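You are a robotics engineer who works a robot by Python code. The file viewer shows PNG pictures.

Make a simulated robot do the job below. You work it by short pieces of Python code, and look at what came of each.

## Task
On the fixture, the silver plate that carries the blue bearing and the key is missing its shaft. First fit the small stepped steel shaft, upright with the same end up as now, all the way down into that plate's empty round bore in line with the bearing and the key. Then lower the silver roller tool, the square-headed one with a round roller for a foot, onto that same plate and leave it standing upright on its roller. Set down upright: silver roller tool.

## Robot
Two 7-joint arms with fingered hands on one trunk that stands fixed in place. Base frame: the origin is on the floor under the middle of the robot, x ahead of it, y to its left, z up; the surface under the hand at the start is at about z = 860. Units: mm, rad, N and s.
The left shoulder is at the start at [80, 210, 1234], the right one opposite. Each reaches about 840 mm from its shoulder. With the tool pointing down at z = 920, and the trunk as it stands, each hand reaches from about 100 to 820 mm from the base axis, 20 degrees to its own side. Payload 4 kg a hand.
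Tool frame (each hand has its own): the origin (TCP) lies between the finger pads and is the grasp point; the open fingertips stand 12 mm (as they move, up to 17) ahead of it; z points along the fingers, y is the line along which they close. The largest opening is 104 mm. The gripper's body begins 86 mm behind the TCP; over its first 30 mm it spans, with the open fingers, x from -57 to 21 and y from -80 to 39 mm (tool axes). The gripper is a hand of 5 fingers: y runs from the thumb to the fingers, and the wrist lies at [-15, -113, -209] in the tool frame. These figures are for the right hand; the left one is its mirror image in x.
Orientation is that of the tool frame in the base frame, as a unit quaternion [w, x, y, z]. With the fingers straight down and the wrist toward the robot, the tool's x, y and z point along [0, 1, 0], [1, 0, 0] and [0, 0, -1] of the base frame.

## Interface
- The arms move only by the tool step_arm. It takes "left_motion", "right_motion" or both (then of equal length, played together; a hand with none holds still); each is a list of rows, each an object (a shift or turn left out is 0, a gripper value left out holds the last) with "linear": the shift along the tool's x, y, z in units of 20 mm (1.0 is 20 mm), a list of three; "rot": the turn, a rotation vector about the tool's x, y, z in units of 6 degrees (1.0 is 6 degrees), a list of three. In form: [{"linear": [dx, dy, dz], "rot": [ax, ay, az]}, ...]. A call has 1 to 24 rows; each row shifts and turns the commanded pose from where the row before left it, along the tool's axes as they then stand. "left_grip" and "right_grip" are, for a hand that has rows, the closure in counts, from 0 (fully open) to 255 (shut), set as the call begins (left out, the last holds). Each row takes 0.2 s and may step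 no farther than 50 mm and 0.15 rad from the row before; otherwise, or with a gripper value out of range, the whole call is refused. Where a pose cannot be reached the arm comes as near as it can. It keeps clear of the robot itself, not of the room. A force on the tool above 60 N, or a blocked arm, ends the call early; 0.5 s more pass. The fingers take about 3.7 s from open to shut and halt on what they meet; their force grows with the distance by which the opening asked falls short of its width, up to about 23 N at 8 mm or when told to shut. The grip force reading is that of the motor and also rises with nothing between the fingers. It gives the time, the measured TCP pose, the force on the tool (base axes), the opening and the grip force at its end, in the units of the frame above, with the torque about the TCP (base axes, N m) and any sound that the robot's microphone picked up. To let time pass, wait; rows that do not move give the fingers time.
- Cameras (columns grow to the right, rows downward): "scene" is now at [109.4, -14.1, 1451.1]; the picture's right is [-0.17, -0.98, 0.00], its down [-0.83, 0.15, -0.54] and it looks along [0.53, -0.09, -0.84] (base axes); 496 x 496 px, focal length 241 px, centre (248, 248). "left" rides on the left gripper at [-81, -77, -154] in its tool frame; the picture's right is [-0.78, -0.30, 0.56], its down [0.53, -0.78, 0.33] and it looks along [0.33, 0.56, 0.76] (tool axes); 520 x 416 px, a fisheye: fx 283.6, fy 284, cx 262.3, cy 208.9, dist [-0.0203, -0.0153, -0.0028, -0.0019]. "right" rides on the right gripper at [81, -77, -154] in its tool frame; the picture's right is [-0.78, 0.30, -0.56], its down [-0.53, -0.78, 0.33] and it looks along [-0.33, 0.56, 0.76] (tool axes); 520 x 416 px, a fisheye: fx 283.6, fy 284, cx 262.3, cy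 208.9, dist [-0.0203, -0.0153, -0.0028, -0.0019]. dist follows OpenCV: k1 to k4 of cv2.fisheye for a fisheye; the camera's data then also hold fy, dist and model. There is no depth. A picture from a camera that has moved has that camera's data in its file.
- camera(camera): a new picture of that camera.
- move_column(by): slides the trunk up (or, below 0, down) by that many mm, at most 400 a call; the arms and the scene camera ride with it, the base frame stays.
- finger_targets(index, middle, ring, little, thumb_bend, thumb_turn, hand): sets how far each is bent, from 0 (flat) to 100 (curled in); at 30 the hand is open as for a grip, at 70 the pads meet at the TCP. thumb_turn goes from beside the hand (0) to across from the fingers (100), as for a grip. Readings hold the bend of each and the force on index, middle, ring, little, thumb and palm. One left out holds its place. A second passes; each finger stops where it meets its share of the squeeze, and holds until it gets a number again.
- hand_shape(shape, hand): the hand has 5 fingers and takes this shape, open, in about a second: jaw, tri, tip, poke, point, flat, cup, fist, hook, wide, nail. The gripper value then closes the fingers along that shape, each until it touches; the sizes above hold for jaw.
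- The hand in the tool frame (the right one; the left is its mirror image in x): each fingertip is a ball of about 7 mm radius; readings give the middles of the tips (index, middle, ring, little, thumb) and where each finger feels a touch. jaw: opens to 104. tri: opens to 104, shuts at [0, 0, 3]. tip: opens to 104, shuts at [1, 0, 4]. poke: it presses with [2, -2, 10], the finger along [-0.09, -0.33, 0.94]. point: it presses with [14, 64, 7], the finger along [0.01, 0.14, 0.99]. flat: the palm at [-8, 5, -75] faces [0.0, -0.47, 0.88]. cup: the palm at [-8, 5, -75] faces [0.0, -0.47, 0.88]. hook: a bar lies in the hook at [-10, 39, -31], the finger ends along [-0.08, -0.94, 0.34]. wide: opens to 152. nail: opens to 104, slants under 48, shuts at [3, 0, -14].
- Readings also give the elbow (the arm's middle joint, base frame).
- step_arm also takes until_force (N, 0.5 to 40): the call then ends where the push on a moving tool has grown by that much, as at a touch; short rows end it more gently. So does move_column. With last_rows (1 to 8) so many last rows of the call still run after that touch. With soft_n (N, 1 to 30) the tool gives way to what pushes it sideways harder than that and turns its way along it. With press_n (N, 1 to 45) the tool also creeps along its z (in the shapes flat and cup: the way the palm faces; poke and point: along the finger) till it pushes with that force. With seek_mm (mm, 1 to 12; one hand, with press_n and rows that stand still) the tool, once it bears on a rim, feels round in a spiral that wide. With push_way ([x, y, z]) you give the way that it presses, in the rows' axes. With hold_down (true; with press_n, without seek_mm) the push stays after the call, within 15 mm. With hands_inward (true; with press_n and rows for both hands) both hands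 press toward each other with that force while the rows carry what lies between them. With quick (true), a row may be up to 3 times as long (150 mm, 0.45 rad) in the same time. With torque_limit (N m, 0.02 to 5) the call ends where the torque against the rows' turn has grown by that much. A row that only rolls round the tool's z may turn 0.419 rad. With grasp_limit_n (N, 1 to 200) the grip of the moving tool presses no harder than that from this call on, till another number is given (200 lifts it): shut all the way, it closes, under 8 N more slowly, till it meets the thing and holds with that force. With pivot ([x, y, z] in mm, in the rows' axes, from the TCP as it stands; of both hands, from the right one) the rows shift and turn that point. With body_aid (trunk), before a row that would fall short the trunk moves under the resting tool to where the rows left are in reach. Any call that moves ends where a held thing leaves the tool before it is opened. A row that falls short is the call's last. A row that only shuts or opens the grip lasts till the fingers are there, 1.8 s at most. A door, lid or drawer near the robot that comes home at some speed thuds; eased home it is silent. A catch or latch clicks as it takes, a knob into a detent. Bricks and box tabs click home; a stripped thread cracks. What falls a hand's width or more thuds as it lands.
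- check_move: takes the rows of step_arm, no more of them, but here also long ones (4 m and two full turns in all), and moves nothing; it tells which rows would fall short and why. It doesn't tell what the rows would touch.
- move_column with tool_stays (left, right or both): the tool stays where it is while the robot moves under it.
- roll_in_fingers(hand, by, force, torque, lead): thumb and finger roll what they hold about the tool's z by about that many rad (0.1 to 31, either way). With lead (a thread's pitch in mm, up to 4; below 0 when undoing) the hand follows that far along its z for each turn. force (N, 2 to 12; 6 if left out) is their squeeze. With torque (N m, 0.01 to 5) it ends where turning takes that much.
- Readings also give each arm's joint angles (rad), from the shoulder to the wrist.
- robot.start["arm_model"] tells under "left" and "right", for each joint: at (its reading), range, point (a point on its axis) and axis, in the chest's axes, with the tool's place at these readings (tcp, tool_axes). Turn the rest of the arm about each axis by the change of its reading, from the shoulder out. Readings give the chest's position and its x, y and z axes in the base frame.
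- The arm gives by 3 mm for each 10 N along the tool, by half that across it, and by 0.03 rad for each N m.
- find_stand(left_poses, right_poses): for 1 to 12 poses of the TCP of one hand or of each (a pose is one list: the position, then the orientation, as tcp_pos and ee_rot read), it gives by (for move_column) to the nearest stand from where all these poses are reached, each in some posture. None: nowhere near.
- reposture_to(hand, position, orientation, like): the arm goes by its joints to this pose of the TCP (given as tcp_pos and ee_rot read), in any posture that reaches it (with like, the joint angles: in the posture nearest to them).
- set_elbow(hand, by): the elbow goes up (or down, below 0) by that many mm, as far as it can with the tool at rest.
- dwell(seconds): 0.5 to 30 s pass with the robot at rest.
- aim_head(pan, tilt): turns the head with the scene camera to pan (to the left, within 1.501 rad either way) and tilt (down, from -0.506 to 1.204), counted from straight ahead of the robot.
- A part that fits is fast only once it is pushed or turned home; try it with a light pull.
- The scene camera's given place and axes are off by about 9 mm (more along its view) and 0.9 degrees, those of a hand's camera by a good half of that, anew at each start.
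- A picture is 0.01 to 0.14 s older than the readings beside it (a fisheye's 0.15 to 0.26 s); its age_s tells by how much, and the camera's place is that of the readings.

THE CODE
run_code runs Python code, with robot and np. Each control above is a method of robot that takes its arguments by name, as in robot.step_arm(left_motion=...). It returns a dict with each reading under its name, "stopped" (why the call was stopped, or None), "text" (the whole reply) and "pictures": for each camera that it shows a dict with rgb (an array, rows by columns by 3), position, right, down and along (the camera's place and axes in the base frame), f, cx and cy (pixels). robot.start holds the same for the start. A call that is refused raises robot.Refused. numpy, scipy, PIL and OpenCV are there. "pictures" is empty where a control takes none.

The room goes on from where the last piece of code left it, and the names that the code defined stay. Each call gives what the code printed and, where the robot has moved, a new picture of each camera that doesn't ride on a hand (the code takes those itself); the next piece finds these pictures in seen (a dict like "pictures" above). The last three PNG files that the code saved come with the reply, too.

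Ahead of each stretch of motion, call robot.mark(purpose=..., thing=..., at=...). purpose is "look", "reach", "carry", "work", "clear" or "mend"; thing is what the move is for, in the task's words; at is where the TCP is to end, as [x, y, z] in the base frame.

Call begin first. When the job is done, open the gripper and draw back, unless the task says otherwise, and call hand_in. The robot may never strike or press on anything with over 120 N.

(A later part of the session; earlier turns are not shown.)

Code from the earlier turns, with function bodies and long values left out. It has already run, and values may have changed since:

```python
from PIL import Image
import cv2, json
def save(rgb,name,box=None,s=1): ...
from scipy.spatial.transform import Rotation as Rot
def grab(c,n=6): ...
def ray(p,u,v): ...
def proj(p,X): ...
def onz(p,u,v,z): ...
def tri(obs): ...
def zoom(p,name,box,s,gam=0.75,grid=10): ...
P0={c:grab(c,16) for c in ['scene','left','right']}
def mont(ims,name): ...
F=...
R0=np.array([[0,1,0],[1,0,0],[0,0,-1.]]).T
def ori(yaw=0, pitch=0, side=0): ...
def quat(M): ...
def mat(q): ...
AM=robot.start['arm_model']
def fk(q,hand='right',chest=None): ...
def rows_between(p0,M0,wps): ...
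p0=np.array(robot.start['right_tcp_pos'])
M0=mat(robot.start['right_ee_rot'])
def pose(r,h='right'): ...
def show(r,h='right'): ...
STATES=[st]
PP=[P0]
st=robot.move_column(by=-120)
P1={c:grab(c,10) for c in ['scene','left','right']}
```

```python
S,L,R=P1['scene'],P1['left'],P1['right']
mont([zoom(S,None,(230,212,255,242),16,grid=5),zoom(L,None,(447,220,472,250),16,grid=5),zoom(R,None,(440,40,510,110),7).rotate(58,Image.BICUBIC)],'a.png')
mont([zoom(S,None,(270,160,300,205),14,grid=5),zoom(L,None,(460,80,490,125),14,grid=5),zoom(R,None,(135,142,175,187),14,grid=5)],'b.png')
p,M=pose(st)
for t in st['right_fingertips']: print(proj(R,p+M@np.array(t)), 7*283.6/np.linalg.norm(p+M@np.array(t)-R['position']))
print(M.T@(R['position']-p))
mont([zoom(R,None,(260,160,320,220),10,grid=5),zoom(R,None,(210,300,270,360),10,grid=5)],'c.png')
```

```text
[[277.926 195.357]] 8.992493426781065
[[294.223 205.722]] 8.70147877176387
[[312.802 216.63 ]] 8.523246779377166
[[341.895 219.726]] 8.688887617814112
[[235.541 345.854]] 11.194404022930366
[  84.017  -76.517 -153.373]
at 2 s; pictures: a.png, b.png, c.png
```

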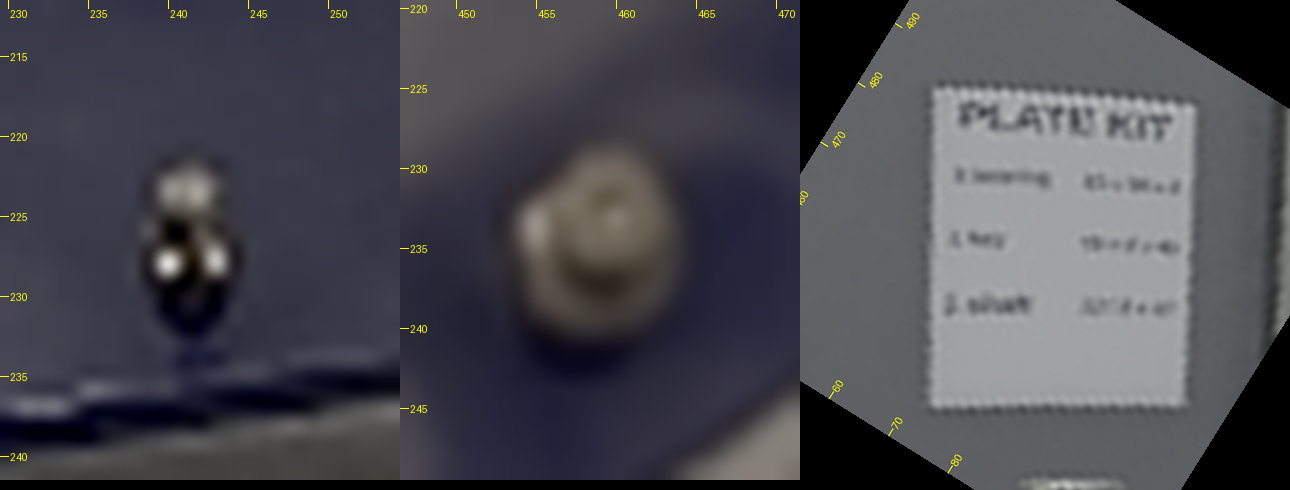

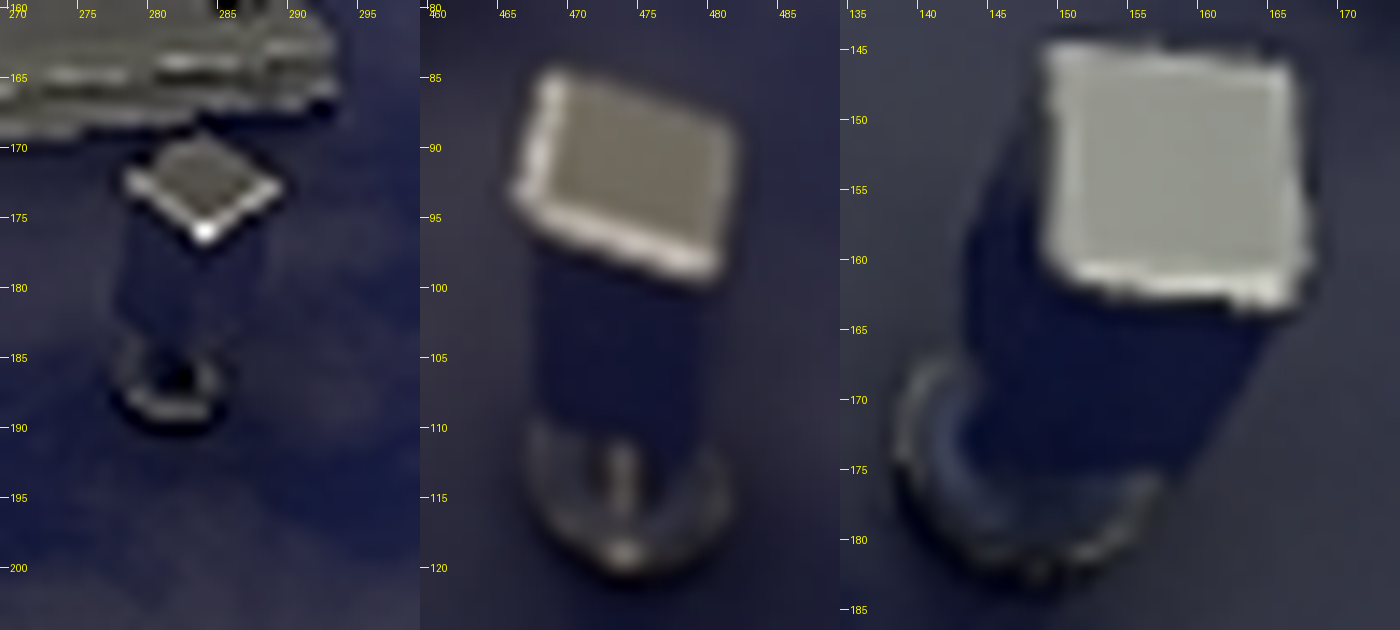

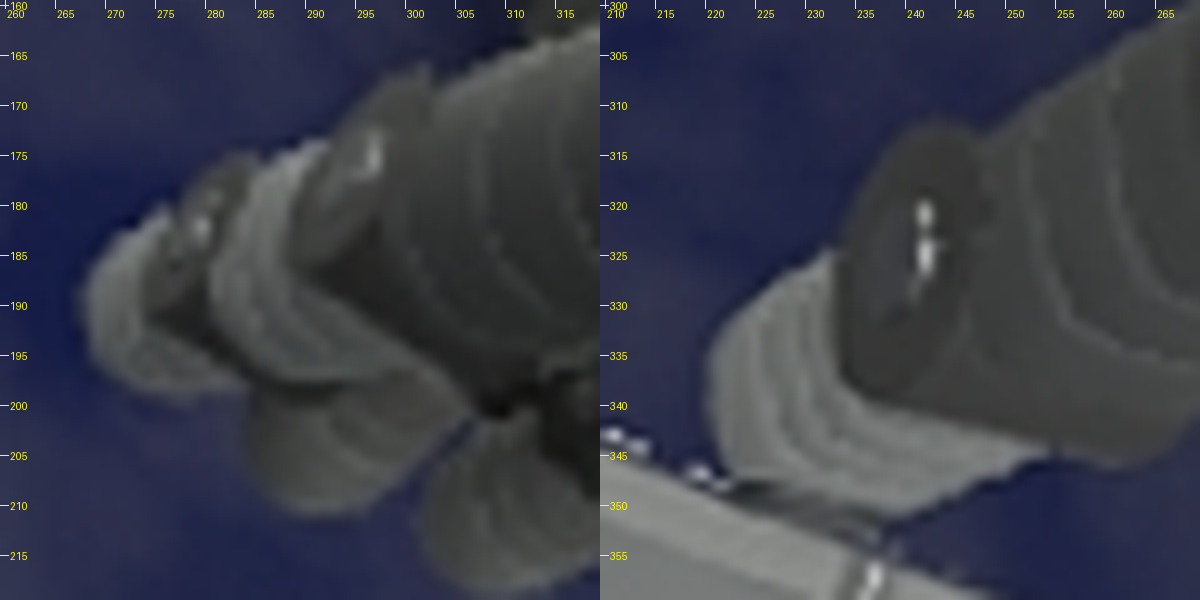

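```python
from PIL import ImageDraw
def ortho(p,z,xr,yr,s=5,gam=0.75,grid=10,raw=False):
    xs=np.arange(xr[1],xr[0],-1/s);ys=np.arange(yr[1],yr[0],-1/s)
    Y,X=np.meshgrid(ys,xs);uv=proj(p,np.stack([X.ravel(),Y.ravel(),np.full(X.size,z)],1)).reshape(*X.shape,2).astype(np.float32)
    a=cv2.remap(np.asarray(p['rgb'],np.float32),uv[...,0],uv[...,1],cv2.INTER_CUBIC)
    if raw: return a
    im=Image.fromarray((np.clip(a/255,0,1)**gam*255).astype(np.uint8));d=ImageDraw.Draw(im)
    for y in range(int(np.ceil(yr[0]/grid))*grid,int(yr[1]),grid):
        u=(yr[1]-y)*s;d.line([u,0,u,8],fill='yellow');d.text((u+2,8),str(y),fill='yellow')
    for x in range(int(np.ceil(xr[0]/grid))*grid,int(xr[1]),grid):
        v=(xr[1]-x)*s;d.line([0,v,8,v],fill='yellow');d.text((10,v-5),str(x),fill='yellow')
    return im
mont([ortho(L,892,(655,805),(-75,65),4.5),ortho(R,892,(655,805),(-75,65),4.5)],'a.png')
zoom(L,'b.png',(270,15,475,165),6)
zoom(R,'c.png',(55,0,265,165),6)
```

```text
at 2 s; pictures: a.png, b.png, c.png
```

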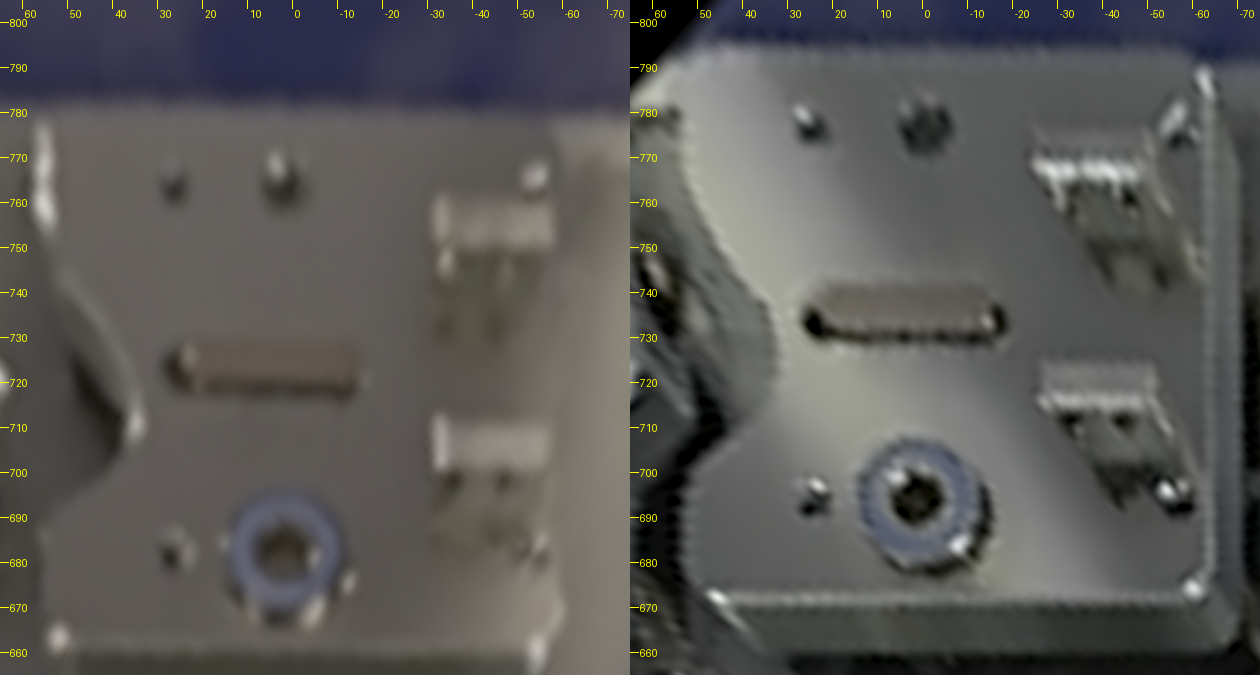

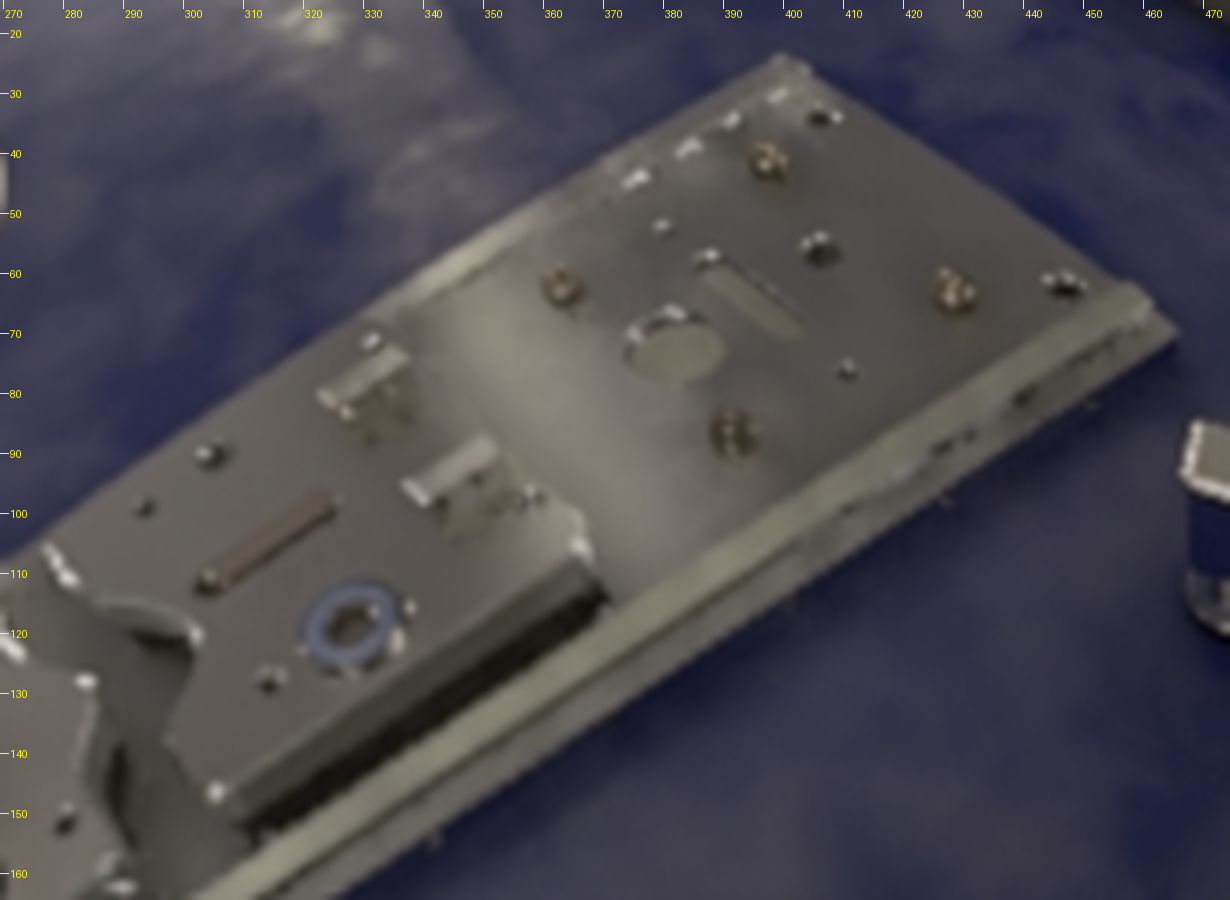

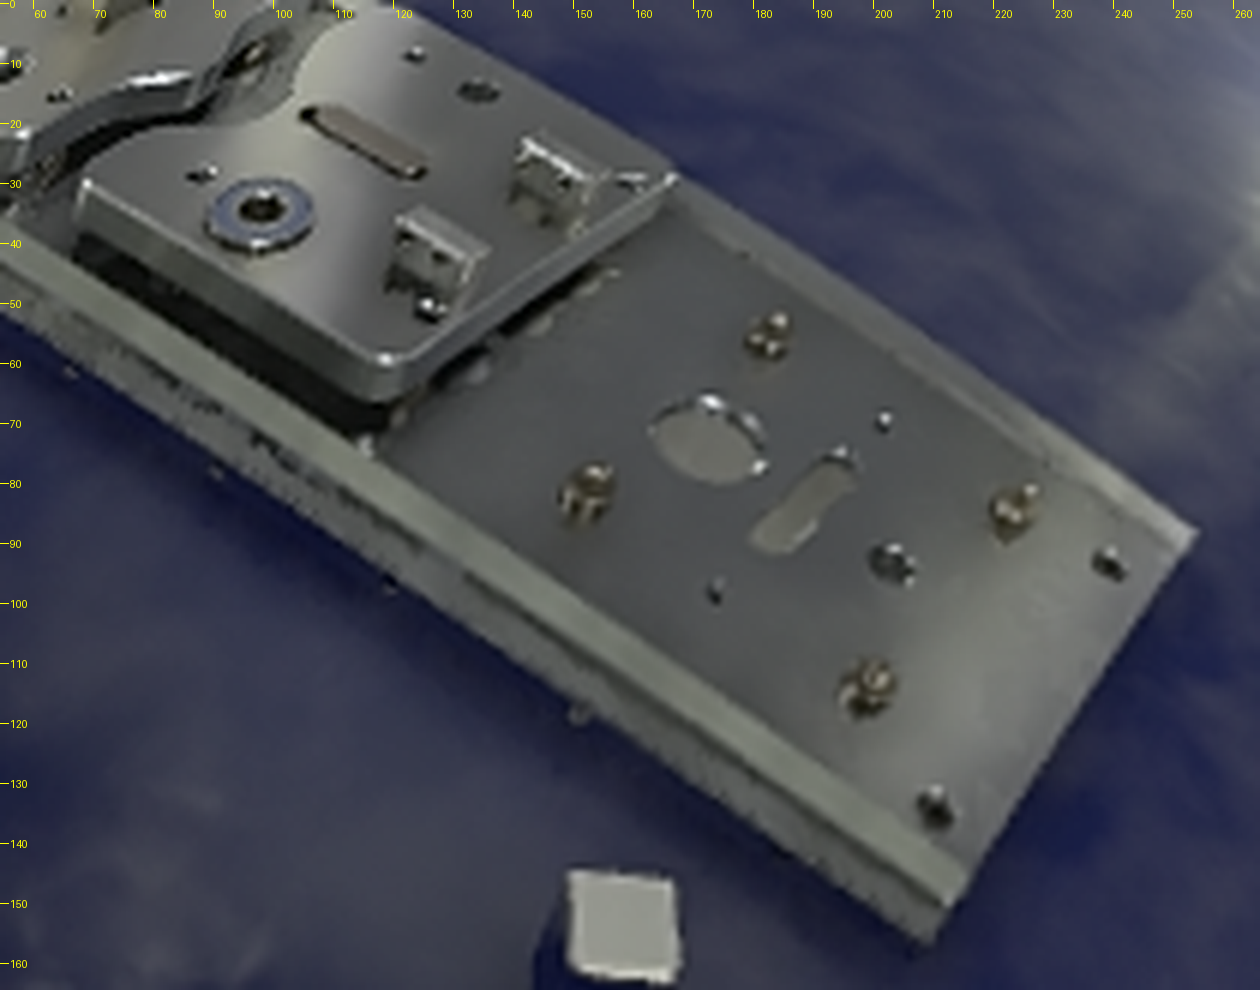

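```python
for P,s in zip(PP,STATES):
    for c in ['left','right']:
        p,M=pose(s,c); print(c,P[c]['position'],M.T@(P[c]['position']-p),P[c]['along'],P[c]['right'],fk(s[c+'_joint angles'],c,s['chest position'])[0],p)
    print(P['scene']['position'],P['scene']['along'])
zoom(P0['left'],'a.png',(360,60,480,150),8)
zoom(P0['right'],'b.png',(115,85,235,200),8)
mont([zoom(P0['scene'],None,(230,155,295,210),10),zoom(P1['scene'],None,(185,122,300,177),10)],'c.png')
```

```text
left [ 393.9   15.3 1316.8] [ -81.89   -77.953 -154.68 ] [ 0.556  0.334 -0.761] [-0.295 -0.777 -0.556] [ 468.354   97.015 1162.67 ] [ 471.3   97.3 1161.9]
right [ 420.4 -209.6 1270.7] [  81.8  -76.2 -154. ] [ 0.555 -0.334 -0.762] [ 0.297 -0.776  0.556] [ 494.115 -291.495 1118.374] [ 496.6 -291.4 1116.7]
[ 109.4  -14.1 1451.1] [ 0.53  -0.094 -0.843]
left [ 394.6   15.  1196.7] [ -81.293  -76.153 -154.886] [ 0.554  0.336 -0.762] [-0.297 -0.775 -0.558] [ 468.066   95.928 1044.013] [ 470.2   96.4 1041.6]
right [ 419.2 -208.9 1151.6] [  84.017  -76.517 -153.373] [ 0.554 -0.334 -0.763] [ 0.296 -0.777  0.555] [ 494.649 -291.701 1000.494] [ 495.5 -292.7  998. ]
[ 108.8  -14.1 1332. ] [ 0.531 -0.094 -0.842]
at 2 s; pictures: a.png, b.png, c.png
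```

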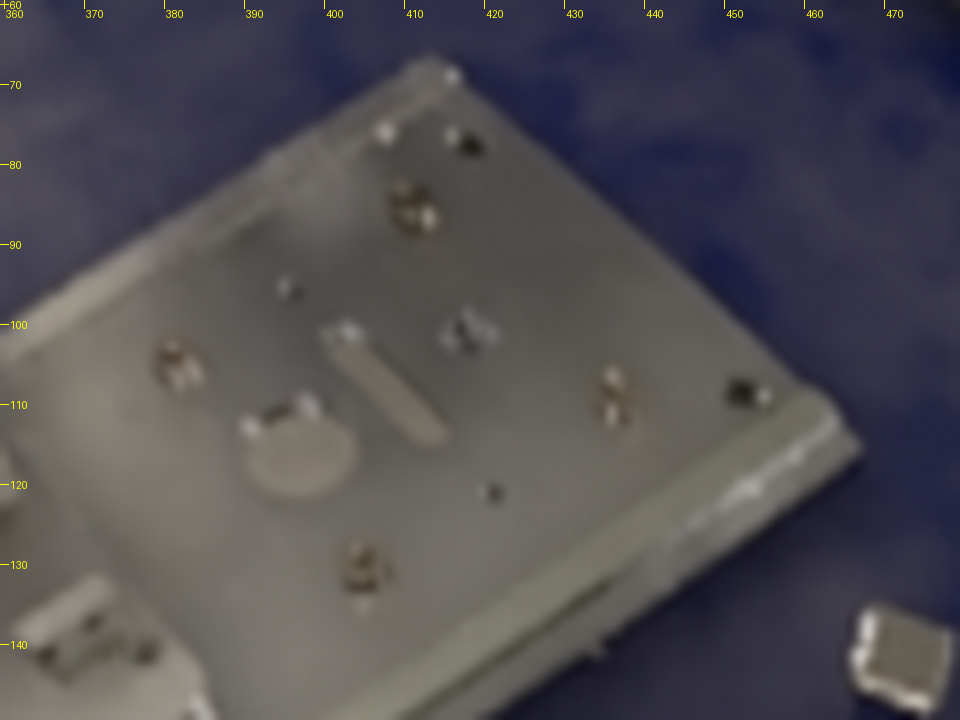

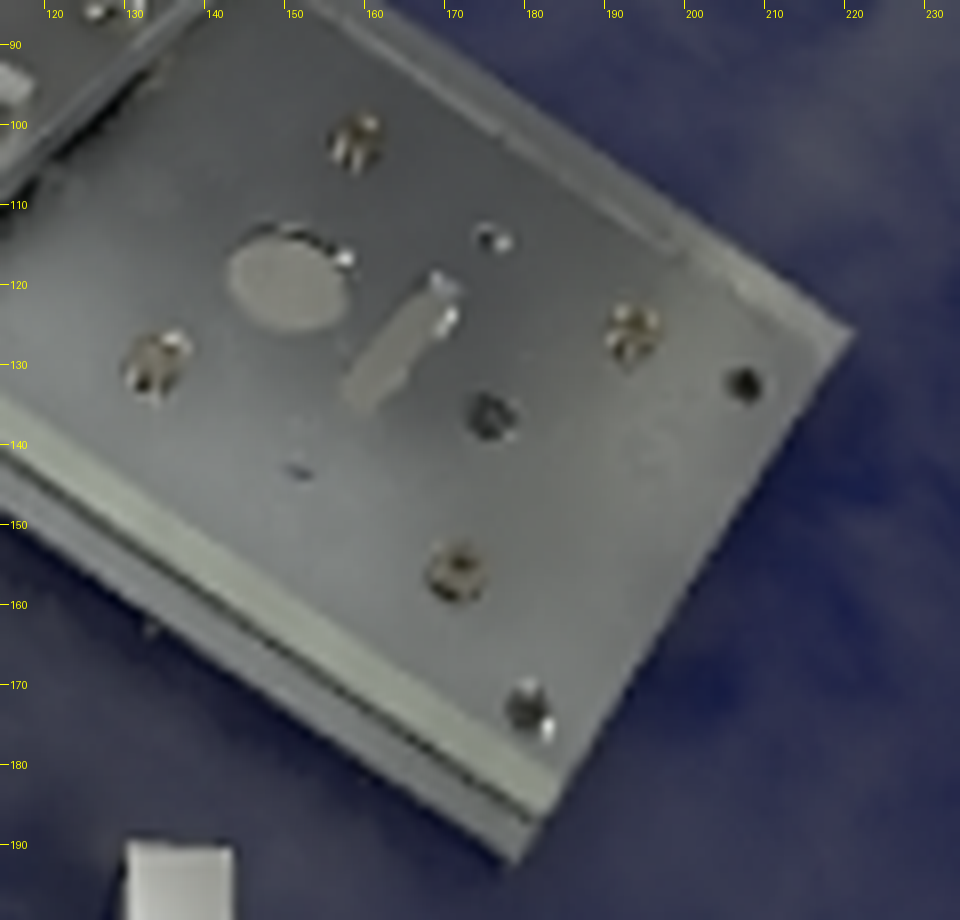

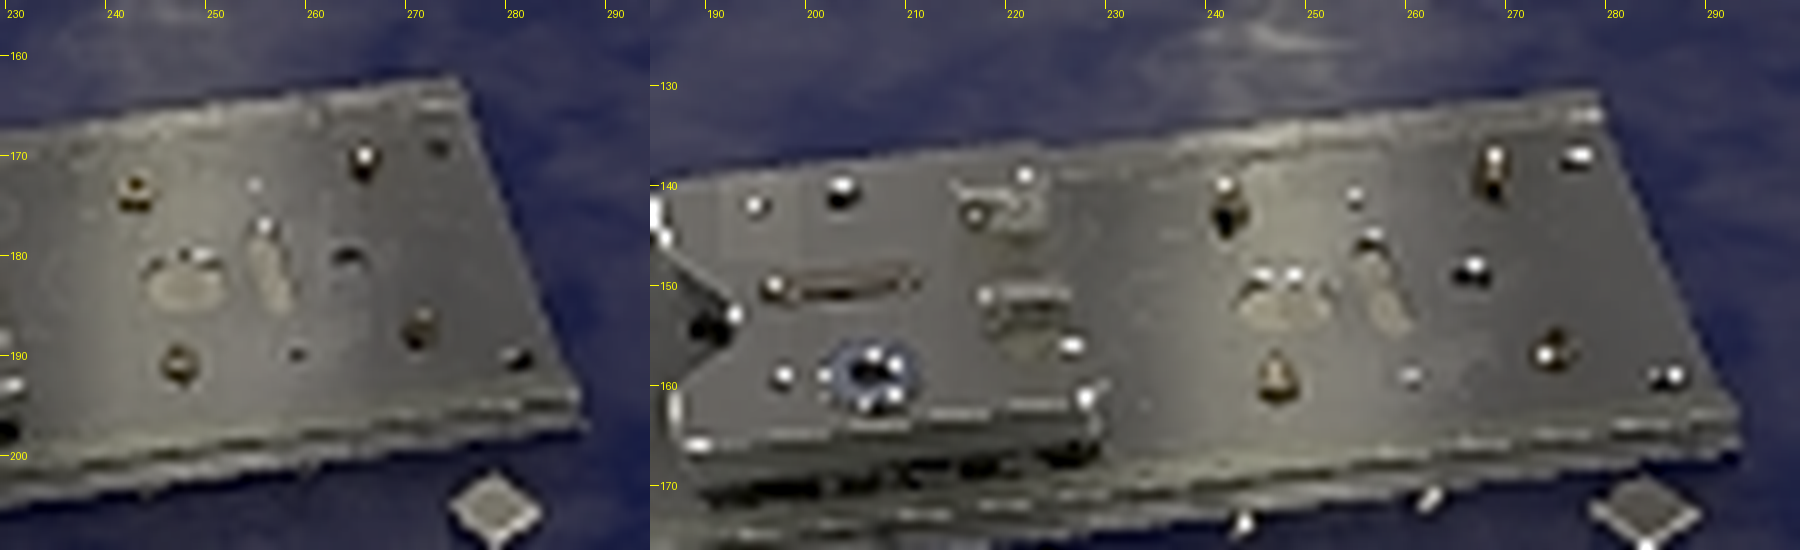

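```python
from scipy.optimize import least_squares
OBS={}
def add(k,c,d):
    for n,uv in d.items(): OBS[(k,c,n)]=uv
for n,v in F.items():
    if n=='key': continue
    for c,uv in zip(['scene','left','right'],v): OBS[(0,c,n)]=uv
add(0,'scene',dict(f1=(273.3,169.1),f2=(281,190.2),f3=(264.4,180.4),f4=(259.2,190),f5=(255,173.2),c1=(288.3,197.5)))
add(1,'scene',dict(f1=(277.2,137.4),f2=(286.2,159.2),f3=(266.7,148.7),f4=(260.7,159.2),f5=(255,141.3),c1=(293.8,166.5),bearing=(206.7,158.6),bore=(203.7,140.8),h1=(195.2,142.2),h2=(197.8,159.3),h3=(222,139.2),h4=(226.6,156.2),tooltop=(283.8,172.7),shafttop=(241.2,223.4)))
add(0,'left',dict(f1=(417.8,77.3),f2=(452.7,108.6),f3=(418,101),f4=(421,120.9),f5=(395.7,95.6),c1=(467.3,115.7)))
add(1,'left',dict(f1=(406.5,33.9),f2=(446.7,61.8),f3=(406.2,56),f4=(410.7,76.2),f5=(379.8,52.3),c1=(466,69.8),bearing=(327.7,118.3),bore=(304.7,90.2),h1=(293.7,99),h2=(314.3,128),h3=(331.8,71.6),h4=(357.8,97.3),tooltop=(473.8,92),shafttop=(459.2,232.6)))
add(0,'right',dict(f1=(207.6,132.5),f2=(180.5,173),f3=(175.8,136.6),f4=(151.7,143.5),f5=(175.8,114.3),c1=(179,193)))
add(1,'right',dict(f1=(239.3,93.5),f2=(210.2,134.1),f3=(203,93.4),f4=(173.6,98),f5=(201.7,69.6),c1=(210,157.3),bearing=(98,34),bore=(134.1,14.6),h1=(123.5,8.5),h2=(88,28.6),h3=(159.4,30.1),h4=(126.2,50.8),tooltop=(158.3,154)))
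add(1,'right',dict(tipI=(276.6,190.2),tipM=(292.3,202),tipR=(310.2,210.6),tipT=(231.5,338.5)))
FIX={'tipI':[6,58.5,3.5],'tipM':[-10.7,59,4],'tipR':[-28,59,0.2],'tipT':[0,-59.3,2]}
NOM={'right':np.array([81,-77,-154.]),'left':np.array([-81,-77,-154.])}
def camR(p):
    U,_,V=np.linalg.svd(np.array([p['right'],p['down'],p['along']]).T);return U@V
def corr(p,mount,dv=np.zeros(6)):
    C=camR(p);q=dict(p)
    q['position']=p['position']+C@mount[:3]+dv[:3]
    C2=Rot.from_rotvec(dv[3:]).as_matrix()@C@Rot.from_rotvec(mount[3:]).as_matrix()
    q['right'],q['down'],q['along']=C2.T;return q
CAMS=['scene','left','right']
ZPRI={'c1':(860,2.5)}
SIG={}
PLANES=[['bore','h1','h2','h3','h4'],['f1','f2','f3','f4','f5']]
def BA(verbose=True):
    global MOUNT,DV,PT
    views=sorted({(k,c) for k,c,n in OBS});names=sorted({n for k,c,n in OBS if n not in FIX})
    X0=[tri([(PP[k][c],*uv) for (k,c,m),uv in OBS.items() if m==n])[0] for n in names]
    def un(x):
        return {c:x[6*i:6*i+6] for i,c in enumerate(CAMS)},{v:x[18+6*i:24+6*i] for i,v in enumerate(views)},{n:x[18+6*len(views)+3*i:][:3] for i,n in enumerate(names)}
    byv={v:[(n,uv) for (k,c,n),uv in OBS.items() if (k,c)==v] for v in views}
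    def res(x,det=False):
        mo,dv,pt=un(x);r=[];D={}
        for (k,c) in views:
            q=corr(PP[k][c],mo[c],dv[(k,c)])
            if c!='scene':
                p,M=pose(STATES[k],c); M=Rot.from_rotvec(dv[(k,c)][3:]).as_matrix()@camR(PP[k][c])@CT[c].T
                tcp=PP[k][c]['position']+dv[(k,c)][:3]-M@NOM[c]
                r+=list((tcp-p)/0.7)
            Xs=[tcp+M@np.array(FIX[n]) if n in FIX else pt[n] for n,uv in byv[(k,c)]]
            E=proj(q,Xs)-np.array([uv for n,uv in byv[(k,c)]])
            for (n,uv),e in zip(byv[(k,c)],E):
                D[(k,c,n)]=e; r+=list(e/SIG.get((k,c,n),1.2 if n in FIX else 0.3))
            r+=list(dv[(k,c)][:3]/0.6)+list(dv[(k,c)][3:]/0.0012)
        for c in CAMS:
            f=1 if c=='scene' else .55
            r+=list(mo[c][:3]/(np.array([4,4,7])*f))+list(mo[c][3:]/(0.009*f))
        for n,(z,s) in ZPRI.items(): r.append((pt[n][2]-z)/s)
        for pl in PLANES:
            zz=np.array([pt[n][2] for n in pl]); r+=list((zz-zz.mean())/0.2)
        return D if det else np.array(r)
    x0=np.concatenate([np.zeros(18+6*len(views)),np.ravel(X0)])
    s=least_squares(res,x0,x_scale='jac',loss='soft_l1',f_scale=2)
    MOUNT,DV,PT=un(s.x); sd=un(np.sqrt(np.diag(np.linalg.inv(s.jac.T@s.jac))))
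    if verbose:
        print('cost',s.cost,len(s.fun))
        for c in CAMS: print(c,MOUNT[c][:3],np.degrees(MOUNT[c][3:]),'sd',sd[0][c][:3],np.degrees(sd[0][c][3:]))
        for n in names: print(n,PT[n].round(1),sd[2][n].round(1))
        for k,e in res(s.x,True).items():
            if np.linalg.norm(e)>0.8: print('res',k,e)
CT={c:pose(STATES[0],c)[1].T@camR(P0[c]) for c in ['left','right']}
BA()
def V(k,c): return corr(PP[k][c],MOUNT[c],DV.get((k,c),np.zeros(6)))
```

```text
cost 74.90680383096338 251
scene [-2.868  6.876 11.769] [ 0.099 -0.113  0.626] sd [2.322 2.708 2.776] [0.211 0.196 0.209]
left [-0.081 -4.596  0.314] [-0.041 -0.171 -0.577] sd [1.63  1.673 1.628] [0.174 0.183 0.194]
right [-0.027  1.272 -3.29 ] [-0.198 -0.1   -0.115] sd [0.761 0.846 1.448] [0.183 0.178 0.182]
bearing [690.7   0.9 891.8] [2.  1.5 2.2]
bore [777.4   1.2 889.2] [2.4 1.7 2.1]
c1 [ 644.4 -240.7  863.5] [1.8 1.2 2.2]
f1 [ 783.  -224.8  868.1] [2.4 1.4 2.2]
f2 [ 674.2 -224.4  868.1] [1.8 1.2 2.2]
f3 [ 732.4 -180.4  868.1] [2.1 1.3 2.2]
f4 [ 690.2 -153.2  868.1] [1.9 1.2 2.2]
f5 [ 775.8 -153.2  868.1] [2.3 1.4 2.2]
h1 [776.2  26.4 889.3] [2.4 1.7 2.1]
h2 [693.1  26.2 889.2] [2.  1.6 2.1]
h3 [776.9 -55.  889.2] [2.3 1.5 2.1]
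h4 [693.3 -55.1 889.3] [1.9 1.4 2.1]
shafttop [455.7 -55.6 879.5] [1.3 1.3 2.4]
tooltop [ 578.8 -187.9  903.6] [1.4 1.  2.1]
res (0, 'right', 'h4') [ 0.906 -0.437]
res (0, 'scene', 'f5') [-0.786 -0.263]
res (1, 'right', 'h3') [ 0.048 -0.895]
res (1, 'right', 'tipM') [-0.297 -0.833]
res (1, 'scene', 'h3') [ 0.797 -0.503]
at 2 s; pictures: none, as the robot has not moved
```

```python
chest=st['chest position']
qL=np.array(st['left_joint angles']);rng=np.array(AM['left']['range'])
B=np.array([777,1,900.])
def camat(T,M,c):
    q=dict(P0[c]);q['position']=T+M@NOM[c];q['right'],q['down'],q['along']=(M@CT[c]).T;return q
def cost(q):
    T,M,pts=fk(q,'left',chest);cam=camat(T,M,'left')
    uv=proj(cam,B)[0]
    return np.concatenate([(cam['position']-[690,215,1090])/[25,12,15],(uv-[400,130])/[30,35],(q-qL)/0.6,[max(0,1010-T[2])/5,max(0,170-T[1])/5]])
s=least_squares(cost,np.clip(qL,rng[:,0]+.16,rng[:,1]-.16),bounds=(rng[:,0]+.15,rng[:,1]-.15))
TL,ML,pts=fk(s.x,'left',chest);cam=camat(TL,ML,'left')
print(s.x,TL,ML,cam['position'],proj(cam,B),proj(cam,[455,-56,870]),pts[3],pts[5],sep='\n')
print([(TL+ML@np.array(t)).round() for t in st['left_fingertips']])
print(np.degrees(Rot.from_matrix(pose(st,'left')[1].T@ML).as_rotvec()))
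def ik(T,M,q0,hand='right',chest=None):
    rg=np.array(AM[hand]['range'])
    def f(q):
        t,m,_=fk(q,hand,chest);return np.concatenate([t-T,Rot.from_matrix(m.T@M).as_rotvec()*300,(q-q0)*0.5])
    s=least_squares(f,np.clip(q0,rg[:,0]+1e-3,rg[:,1]-1e-3),bounds=(rg[:,0],rg[:,1]));return s.x,np.linalg.norm(s.fun[:6])
q0=np.array(st['right_joint angles'])
for pit in [4,5,6,8,10]:
    for z in [905,935]:
        print(pit,z,ik(np.array([777-2,1,z]),ori(13,pit),q0,chest=chest))
zoom(P1['scene'],'a.png',(0,70,200,260),5)
```

```text
[ 0.404  1.432 -0.793  0.624  1.27  -0.924 -0.731]
[ 789.049  225.6   1008.24 ]
[[ 0.534  0.741  0.408]
 [ 0.821 -0.569 -0.041]
 [ 0.202  0.357 -0.912]]
[ 625.914  209.25  1104.812]
[[448.328 109.461]]
[[564.822 135.27 ]]
[ 345.831  339.047 1060.611]
[ 627.6    311.171 1161.547]
[array([ 830.,  188., 1024.]), array([ 840.,  201., 1028.]), array([ 848.,  214., 1035.]), array([ 846.,  229., 1055.]), array([746., 260., 986.])]
[-24.248   5.086  34.77 ]
4 905 (array([-0.256,  1.528, -0.814,  0.077,  0.74 , -0.868,  0.112]), np.float64(0.0260328196628228))
4 935 (array([-0.259,  1.58 , -0.811,  0.069,  0.744, -0.915,  0.104]), np.float64(0.027482682629881582))
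5 905 (array([-0.223,  1.494, -0.828,  0.166,  0.722, -0.879,  0.154]), np.float64(0.01714977146545405))
5 935 (array([-0.225,  1.545, -0.823,  0.163,  0.728, -0.929,  0.147]), np.float64(0.01756364197439006))
6 905 (array([-0.198,  1.467, -0.838,  0.234,  0.706, -0.883,  0.187]), np.float64(0.013324986447796125))
6 935 (array([-0.199,  1.518, -0.832,  0.234,  0.714, -0.934,  0.179]), np.float64(0.013510607689398524))
8 905 (array([-0.158,  1.425, -0.854,  0.34 ,  0.675, -0.881,  0.241]), np.float64(0.00956007113750681))
8 935 (array([-0.158,  1.475, -0.846,  0.343,  0.686, -0.932,  0.232]), np.float64(0.00960959079022244))
10 905 (array([-0.126,  1.39 , -0.866,  0.423,  0.644, -0.871,  0.286]), np.float64(0.007595449307401503))
10 935 (array([-0.125,  1.439, -0.857,  0.429,  0.657, -0.923,  0.276]), np.float64(0.007598884921333586))
at 2 s; pictures: a.png
```

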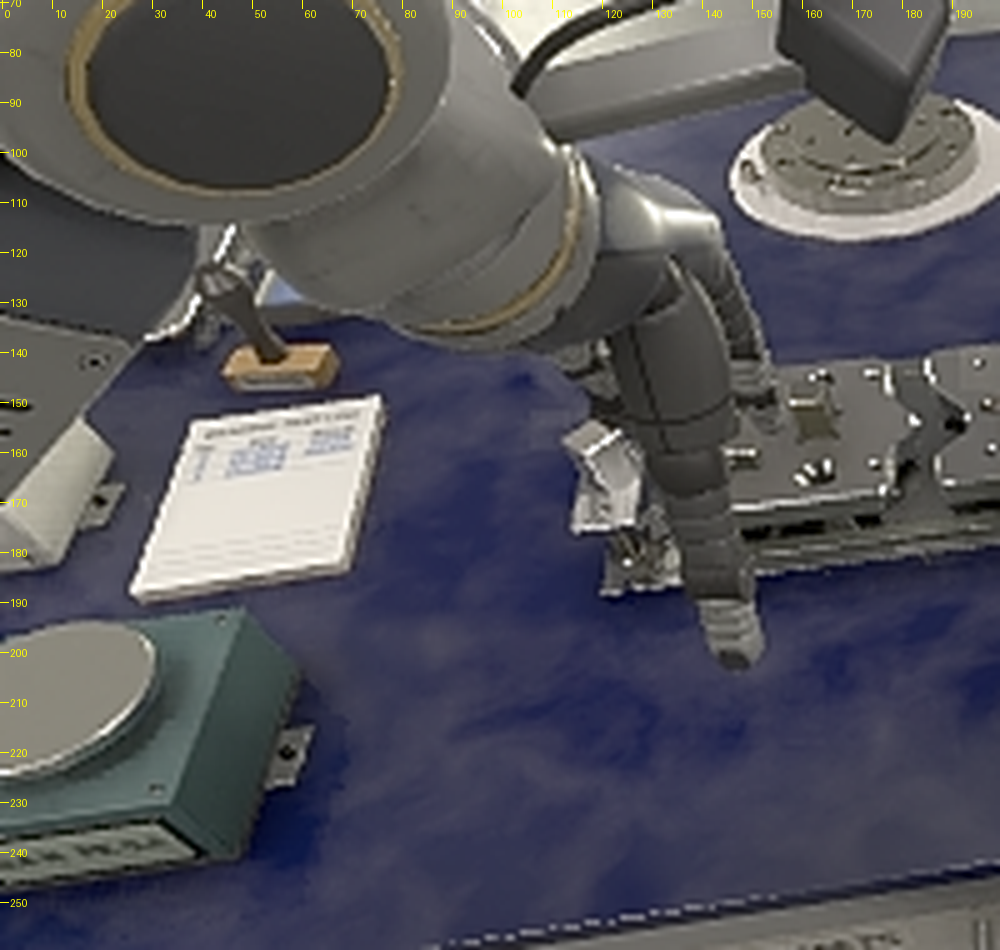

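```python
print(tri([(V(0,'right'),62,12),(V(0,'left'),238,176),(V(1,'left'),199,149)]))
print(tri([(V(0,'left'),252,216),(V(0,'scene'),136.5,192.5),(V(1,'scene'),117,157)]))
def path(p0,M0,p1,M1,n,via=None,ease=True):
    p1=np.array(p1,float);rv=Rot.from_matrix(M0.T@M1).as_rotvec();w=[]
    for i in range(1,n+1):
        t=i/n; s=(0.5*t+0.5*(3*t*t-2*t**3)) if ease else t
        if via is None: p=p0+(p1-p0)*s
        else:
            cp=[np.array(a,float) for a in [p0,*via,p1]]
            while len(cp)>1: cp=[a+(b-a)*s for a,b in zip(cp,cp[1:])]
            p=cp[0]
        w.append((p,M0@Rot.from_rotvec(rv*s).as_matrix()))
    return rows_between(p0,M0,w)
def mx(rows): return max(np.linalg.norm(r['linear']) for r in rows)*20,max(np.linalg.norm(r['rot']) for r in rows)*6
MG=ori(15,7)
TL2=np.array([780,232,1030.])
rl=path(*pose(st,'left'),TL2,ML,14,via=[[540,230,1060]])
rr=path(*pose(st),[456,-62,945],MG,14,via=[[465,-130,995]])
print(mx(rl),mx(rr))
print(robot.check_move(left_motion=rl,right_motion=rr)['text'])
cam=camat(np.array([456,-62,945.]),MG,'right');print(proj(cam,[PT['shafttop'],PT['shafttop']-[0,0,24],PT['bore'],PT['tooltop'],PT['f1']]))
print(proj(cam,[np.array([456,-62,945.])+MG@np.array(t) for t in [[0,-20,5],[0,-59,2],[0,20,6]]]))
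```

```text
(array([804.5, 220.7, 910.1]), [1.2, 0.7, 0.8])
(array([680.8, 216.4, 933.3]), [7.5, 2.8, 4.7])
(np.float64(32.36151585781944), np.float64(3.7964126395311935)) (np.float64(22.89975941045729), np.float64(1.4738212604964156))
every row is in reach
left fingertips at the last pose, as now bent (base frame): [[821.0, 194.0, 1049.0], [831.0, 207.0, 1051.0], [839.0, 221.0, 1059.0], [837.0, 236.0, 1078.0], [737.0, 266.0, 1009.0]]
right fingertips at the last pose, as now bent (base frame): [[511.0, -40.0, 949.0], [516.0, -56.0, 948.0], [520.0, -73.0, 952.0], [520.0, -88.0, 970.0], [400.0, -76.0, 935.0]]
[[211.336 277.796]
 [199.735 283.712]
 [297.904 106.403]
 [357.302 268.205]
 [372.774 207.011]]
[[249.092 288.263]
 [231.485 343.745]
 [266.078 238.178]]
at 2 s; pictures: scene
```

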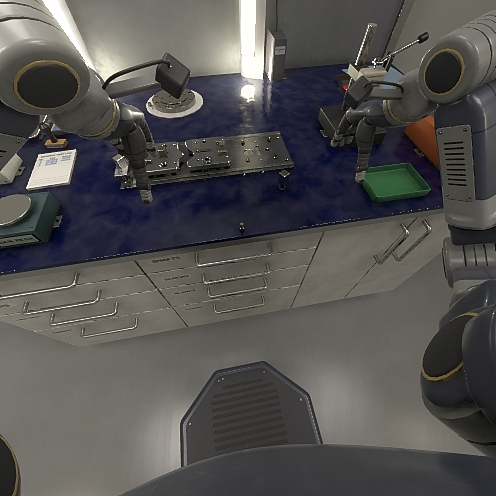

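```python
robot.mark(purpose='reach',thing='small stepped steel shaft',at=[456,-56,880])
st=robot.hand_shape(shape='tip',hand='right'); show(st)
rl=path(*pose(st,'left'),TL2,ML,14,via=[[540,230,1060]])
rr=path(*pose(st),[456,-57,932],MG,14,via=[[465,-110,995]])
st=robot.step_arm(left_motion=rl,right_motion=rr,right_grip=190)
show(st);show(st,'left')
def snap(n=10):
    P={c:grab(c,n if c!='scene' else 3) for c in CAMS}; STATES.append(st); PP.append(P); print('view',len(PP)-1); return P
P=snap()
save(P['left']['rgb'],'l.png',None,2)
save(P['right']['rgb'],'r.png',None,2)
```

```text
t 2.9 stopped None
  tcp_pos [495.6, -292.4, 997.6]
  ee_rot [-0.001, 0.707, 0.707, 0.0]
  ft_force [-0.2, 0.1, -0.2]
  wrist_torque [0.02, 0.01, -0.02]
  grip_width 103.5
  grasp_force 0.1
  bend [30.0, 90.0, 92.0, 92.0, 30.0, 97.0]
  finger forces [0.1, 0.0, 0.0, 0.0, 0.0, 0.0]
  fingertips [[-0.1, 57.8, 2.7], [-8.9, -2.9, -42.2], [-24.8, -8.4, -50.8], [-37.6, -9.0, -55.9], [0.2, -58.8, 1.9]]
  joint angles [0.885, 1.121, -0.712, 1.85, 0.845, -1.876, 0.37]
  elbow [237.6, -425.2, 970.6]
  chest [3.5, -0.5, 1115.8]
t 7.0 stopped None
  tcp_pos [456.2, -55.7, 932.3]
  ee_rot [0.037, 0.606, 0.793, 0.049]
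  ft_force [0.5, 0.0, -0.9]
  wrist_torque [0.0, -0.01, 0.0]
  grip_width 26.1
  grasp_force 0.0
  bend [59.0, 93.0, 95.0, 96.0, 60.0, 100.0]
  finger forces [0.1, 0.1, 0.0, 0.0, 0.0, 0.0]
  fingertips [[-0.1, 19.6, 4.4], [-8.6, -4.2, -47.1], [-24.6, -6.8, -55.2], [-36.1, -7.7, -61.1], [0.3, -21.1, 3.2]]
  joint angles [0.545, 1.11, -1.213, 2.093, 0.62, -1.667, 0.909]
  elbow [299.6, -363.9, 973.3]
  chest [3.0, 0.6, 1114.0]
t 7.0 stopped None
  tcp_pos [777.3, 230.8, 1033.3]
  ee_rot [0.117, 0.869, 0.448, 0.176]
  ft_force [-0.1, 0.2, -0.5]
  wrist_torque [-0.01, -0.01, 0.01]
  grip_width 103.7
  grasp_force 0.1
  bend [30.0, 30.0, 30.0, 30.0, 30.0, 97.0]
  finger forces [0.0, 0.0, 0.1, 0.1, 0.0, 0.1]
  fingertips [[-6.1, 57.6, 3.4], [10.9, 59.2, 3.8], [27.6, 59.7, 0.2], [42.9, 57.2, -19.7], [0.5, -59.0, 1.7]]
  joint angles [0.487, 1.484, -0.916, 0.724, 1.372, -0.937, -0.649]
  elbow [336.9, 361.5, 1073.9]
  chest [3.0, 0.6, 1114.0]
view 2
at 7 s; pictures: scene, l.png, r.png
```

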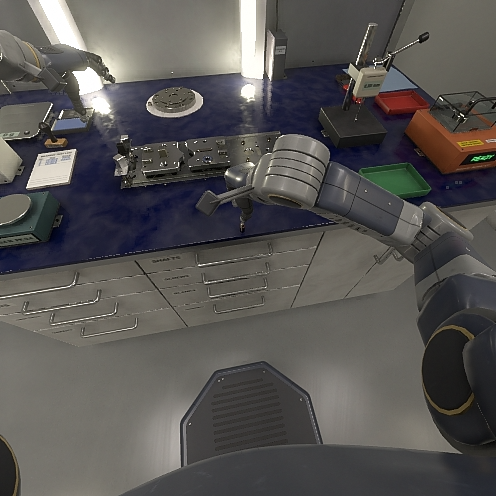

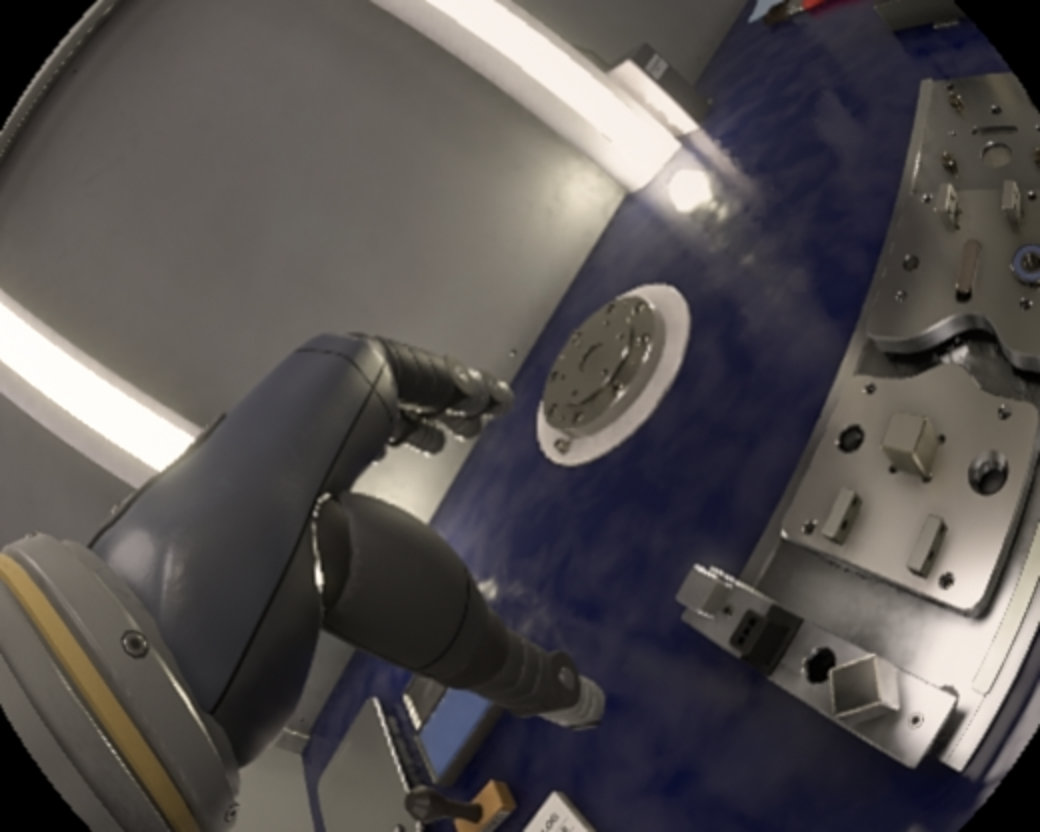

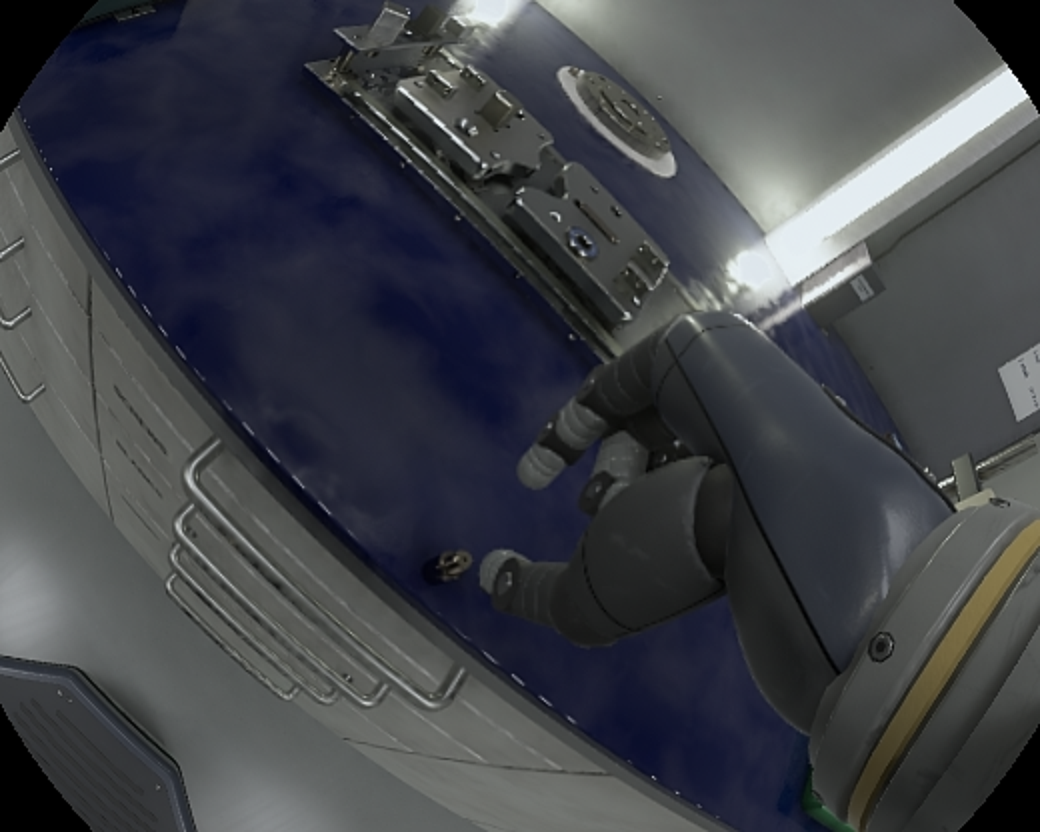

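```python
PP[2]['right']=grab('right',40)
P=PP[2]
zoom(P['right'],'a.png',(200,262,250,302),22,gam=0.5,grid=5)
mont([zoom(P['right'],None,(230,215,285,300),10,grid=5),zoom(P['scene'],None,(225,195,260,240),18,grid=5,gam=0.6)],'b.png')
mont([zoom(P['left'],None,(430,30,520,180),6),zoom(P['right'],None,(250,75,340,170),8)],'c.png')
print(proj(V(2,'right'),[PT['shafttop'],PT['bore']]),proj(V(2,'left'),[PT['bore']]))
```

```text
[[226.658 278.456]
 [306.983 104.526]] [[453.979 133.043]]
at 7 s; pictures: a.png, b.png, c.png
```

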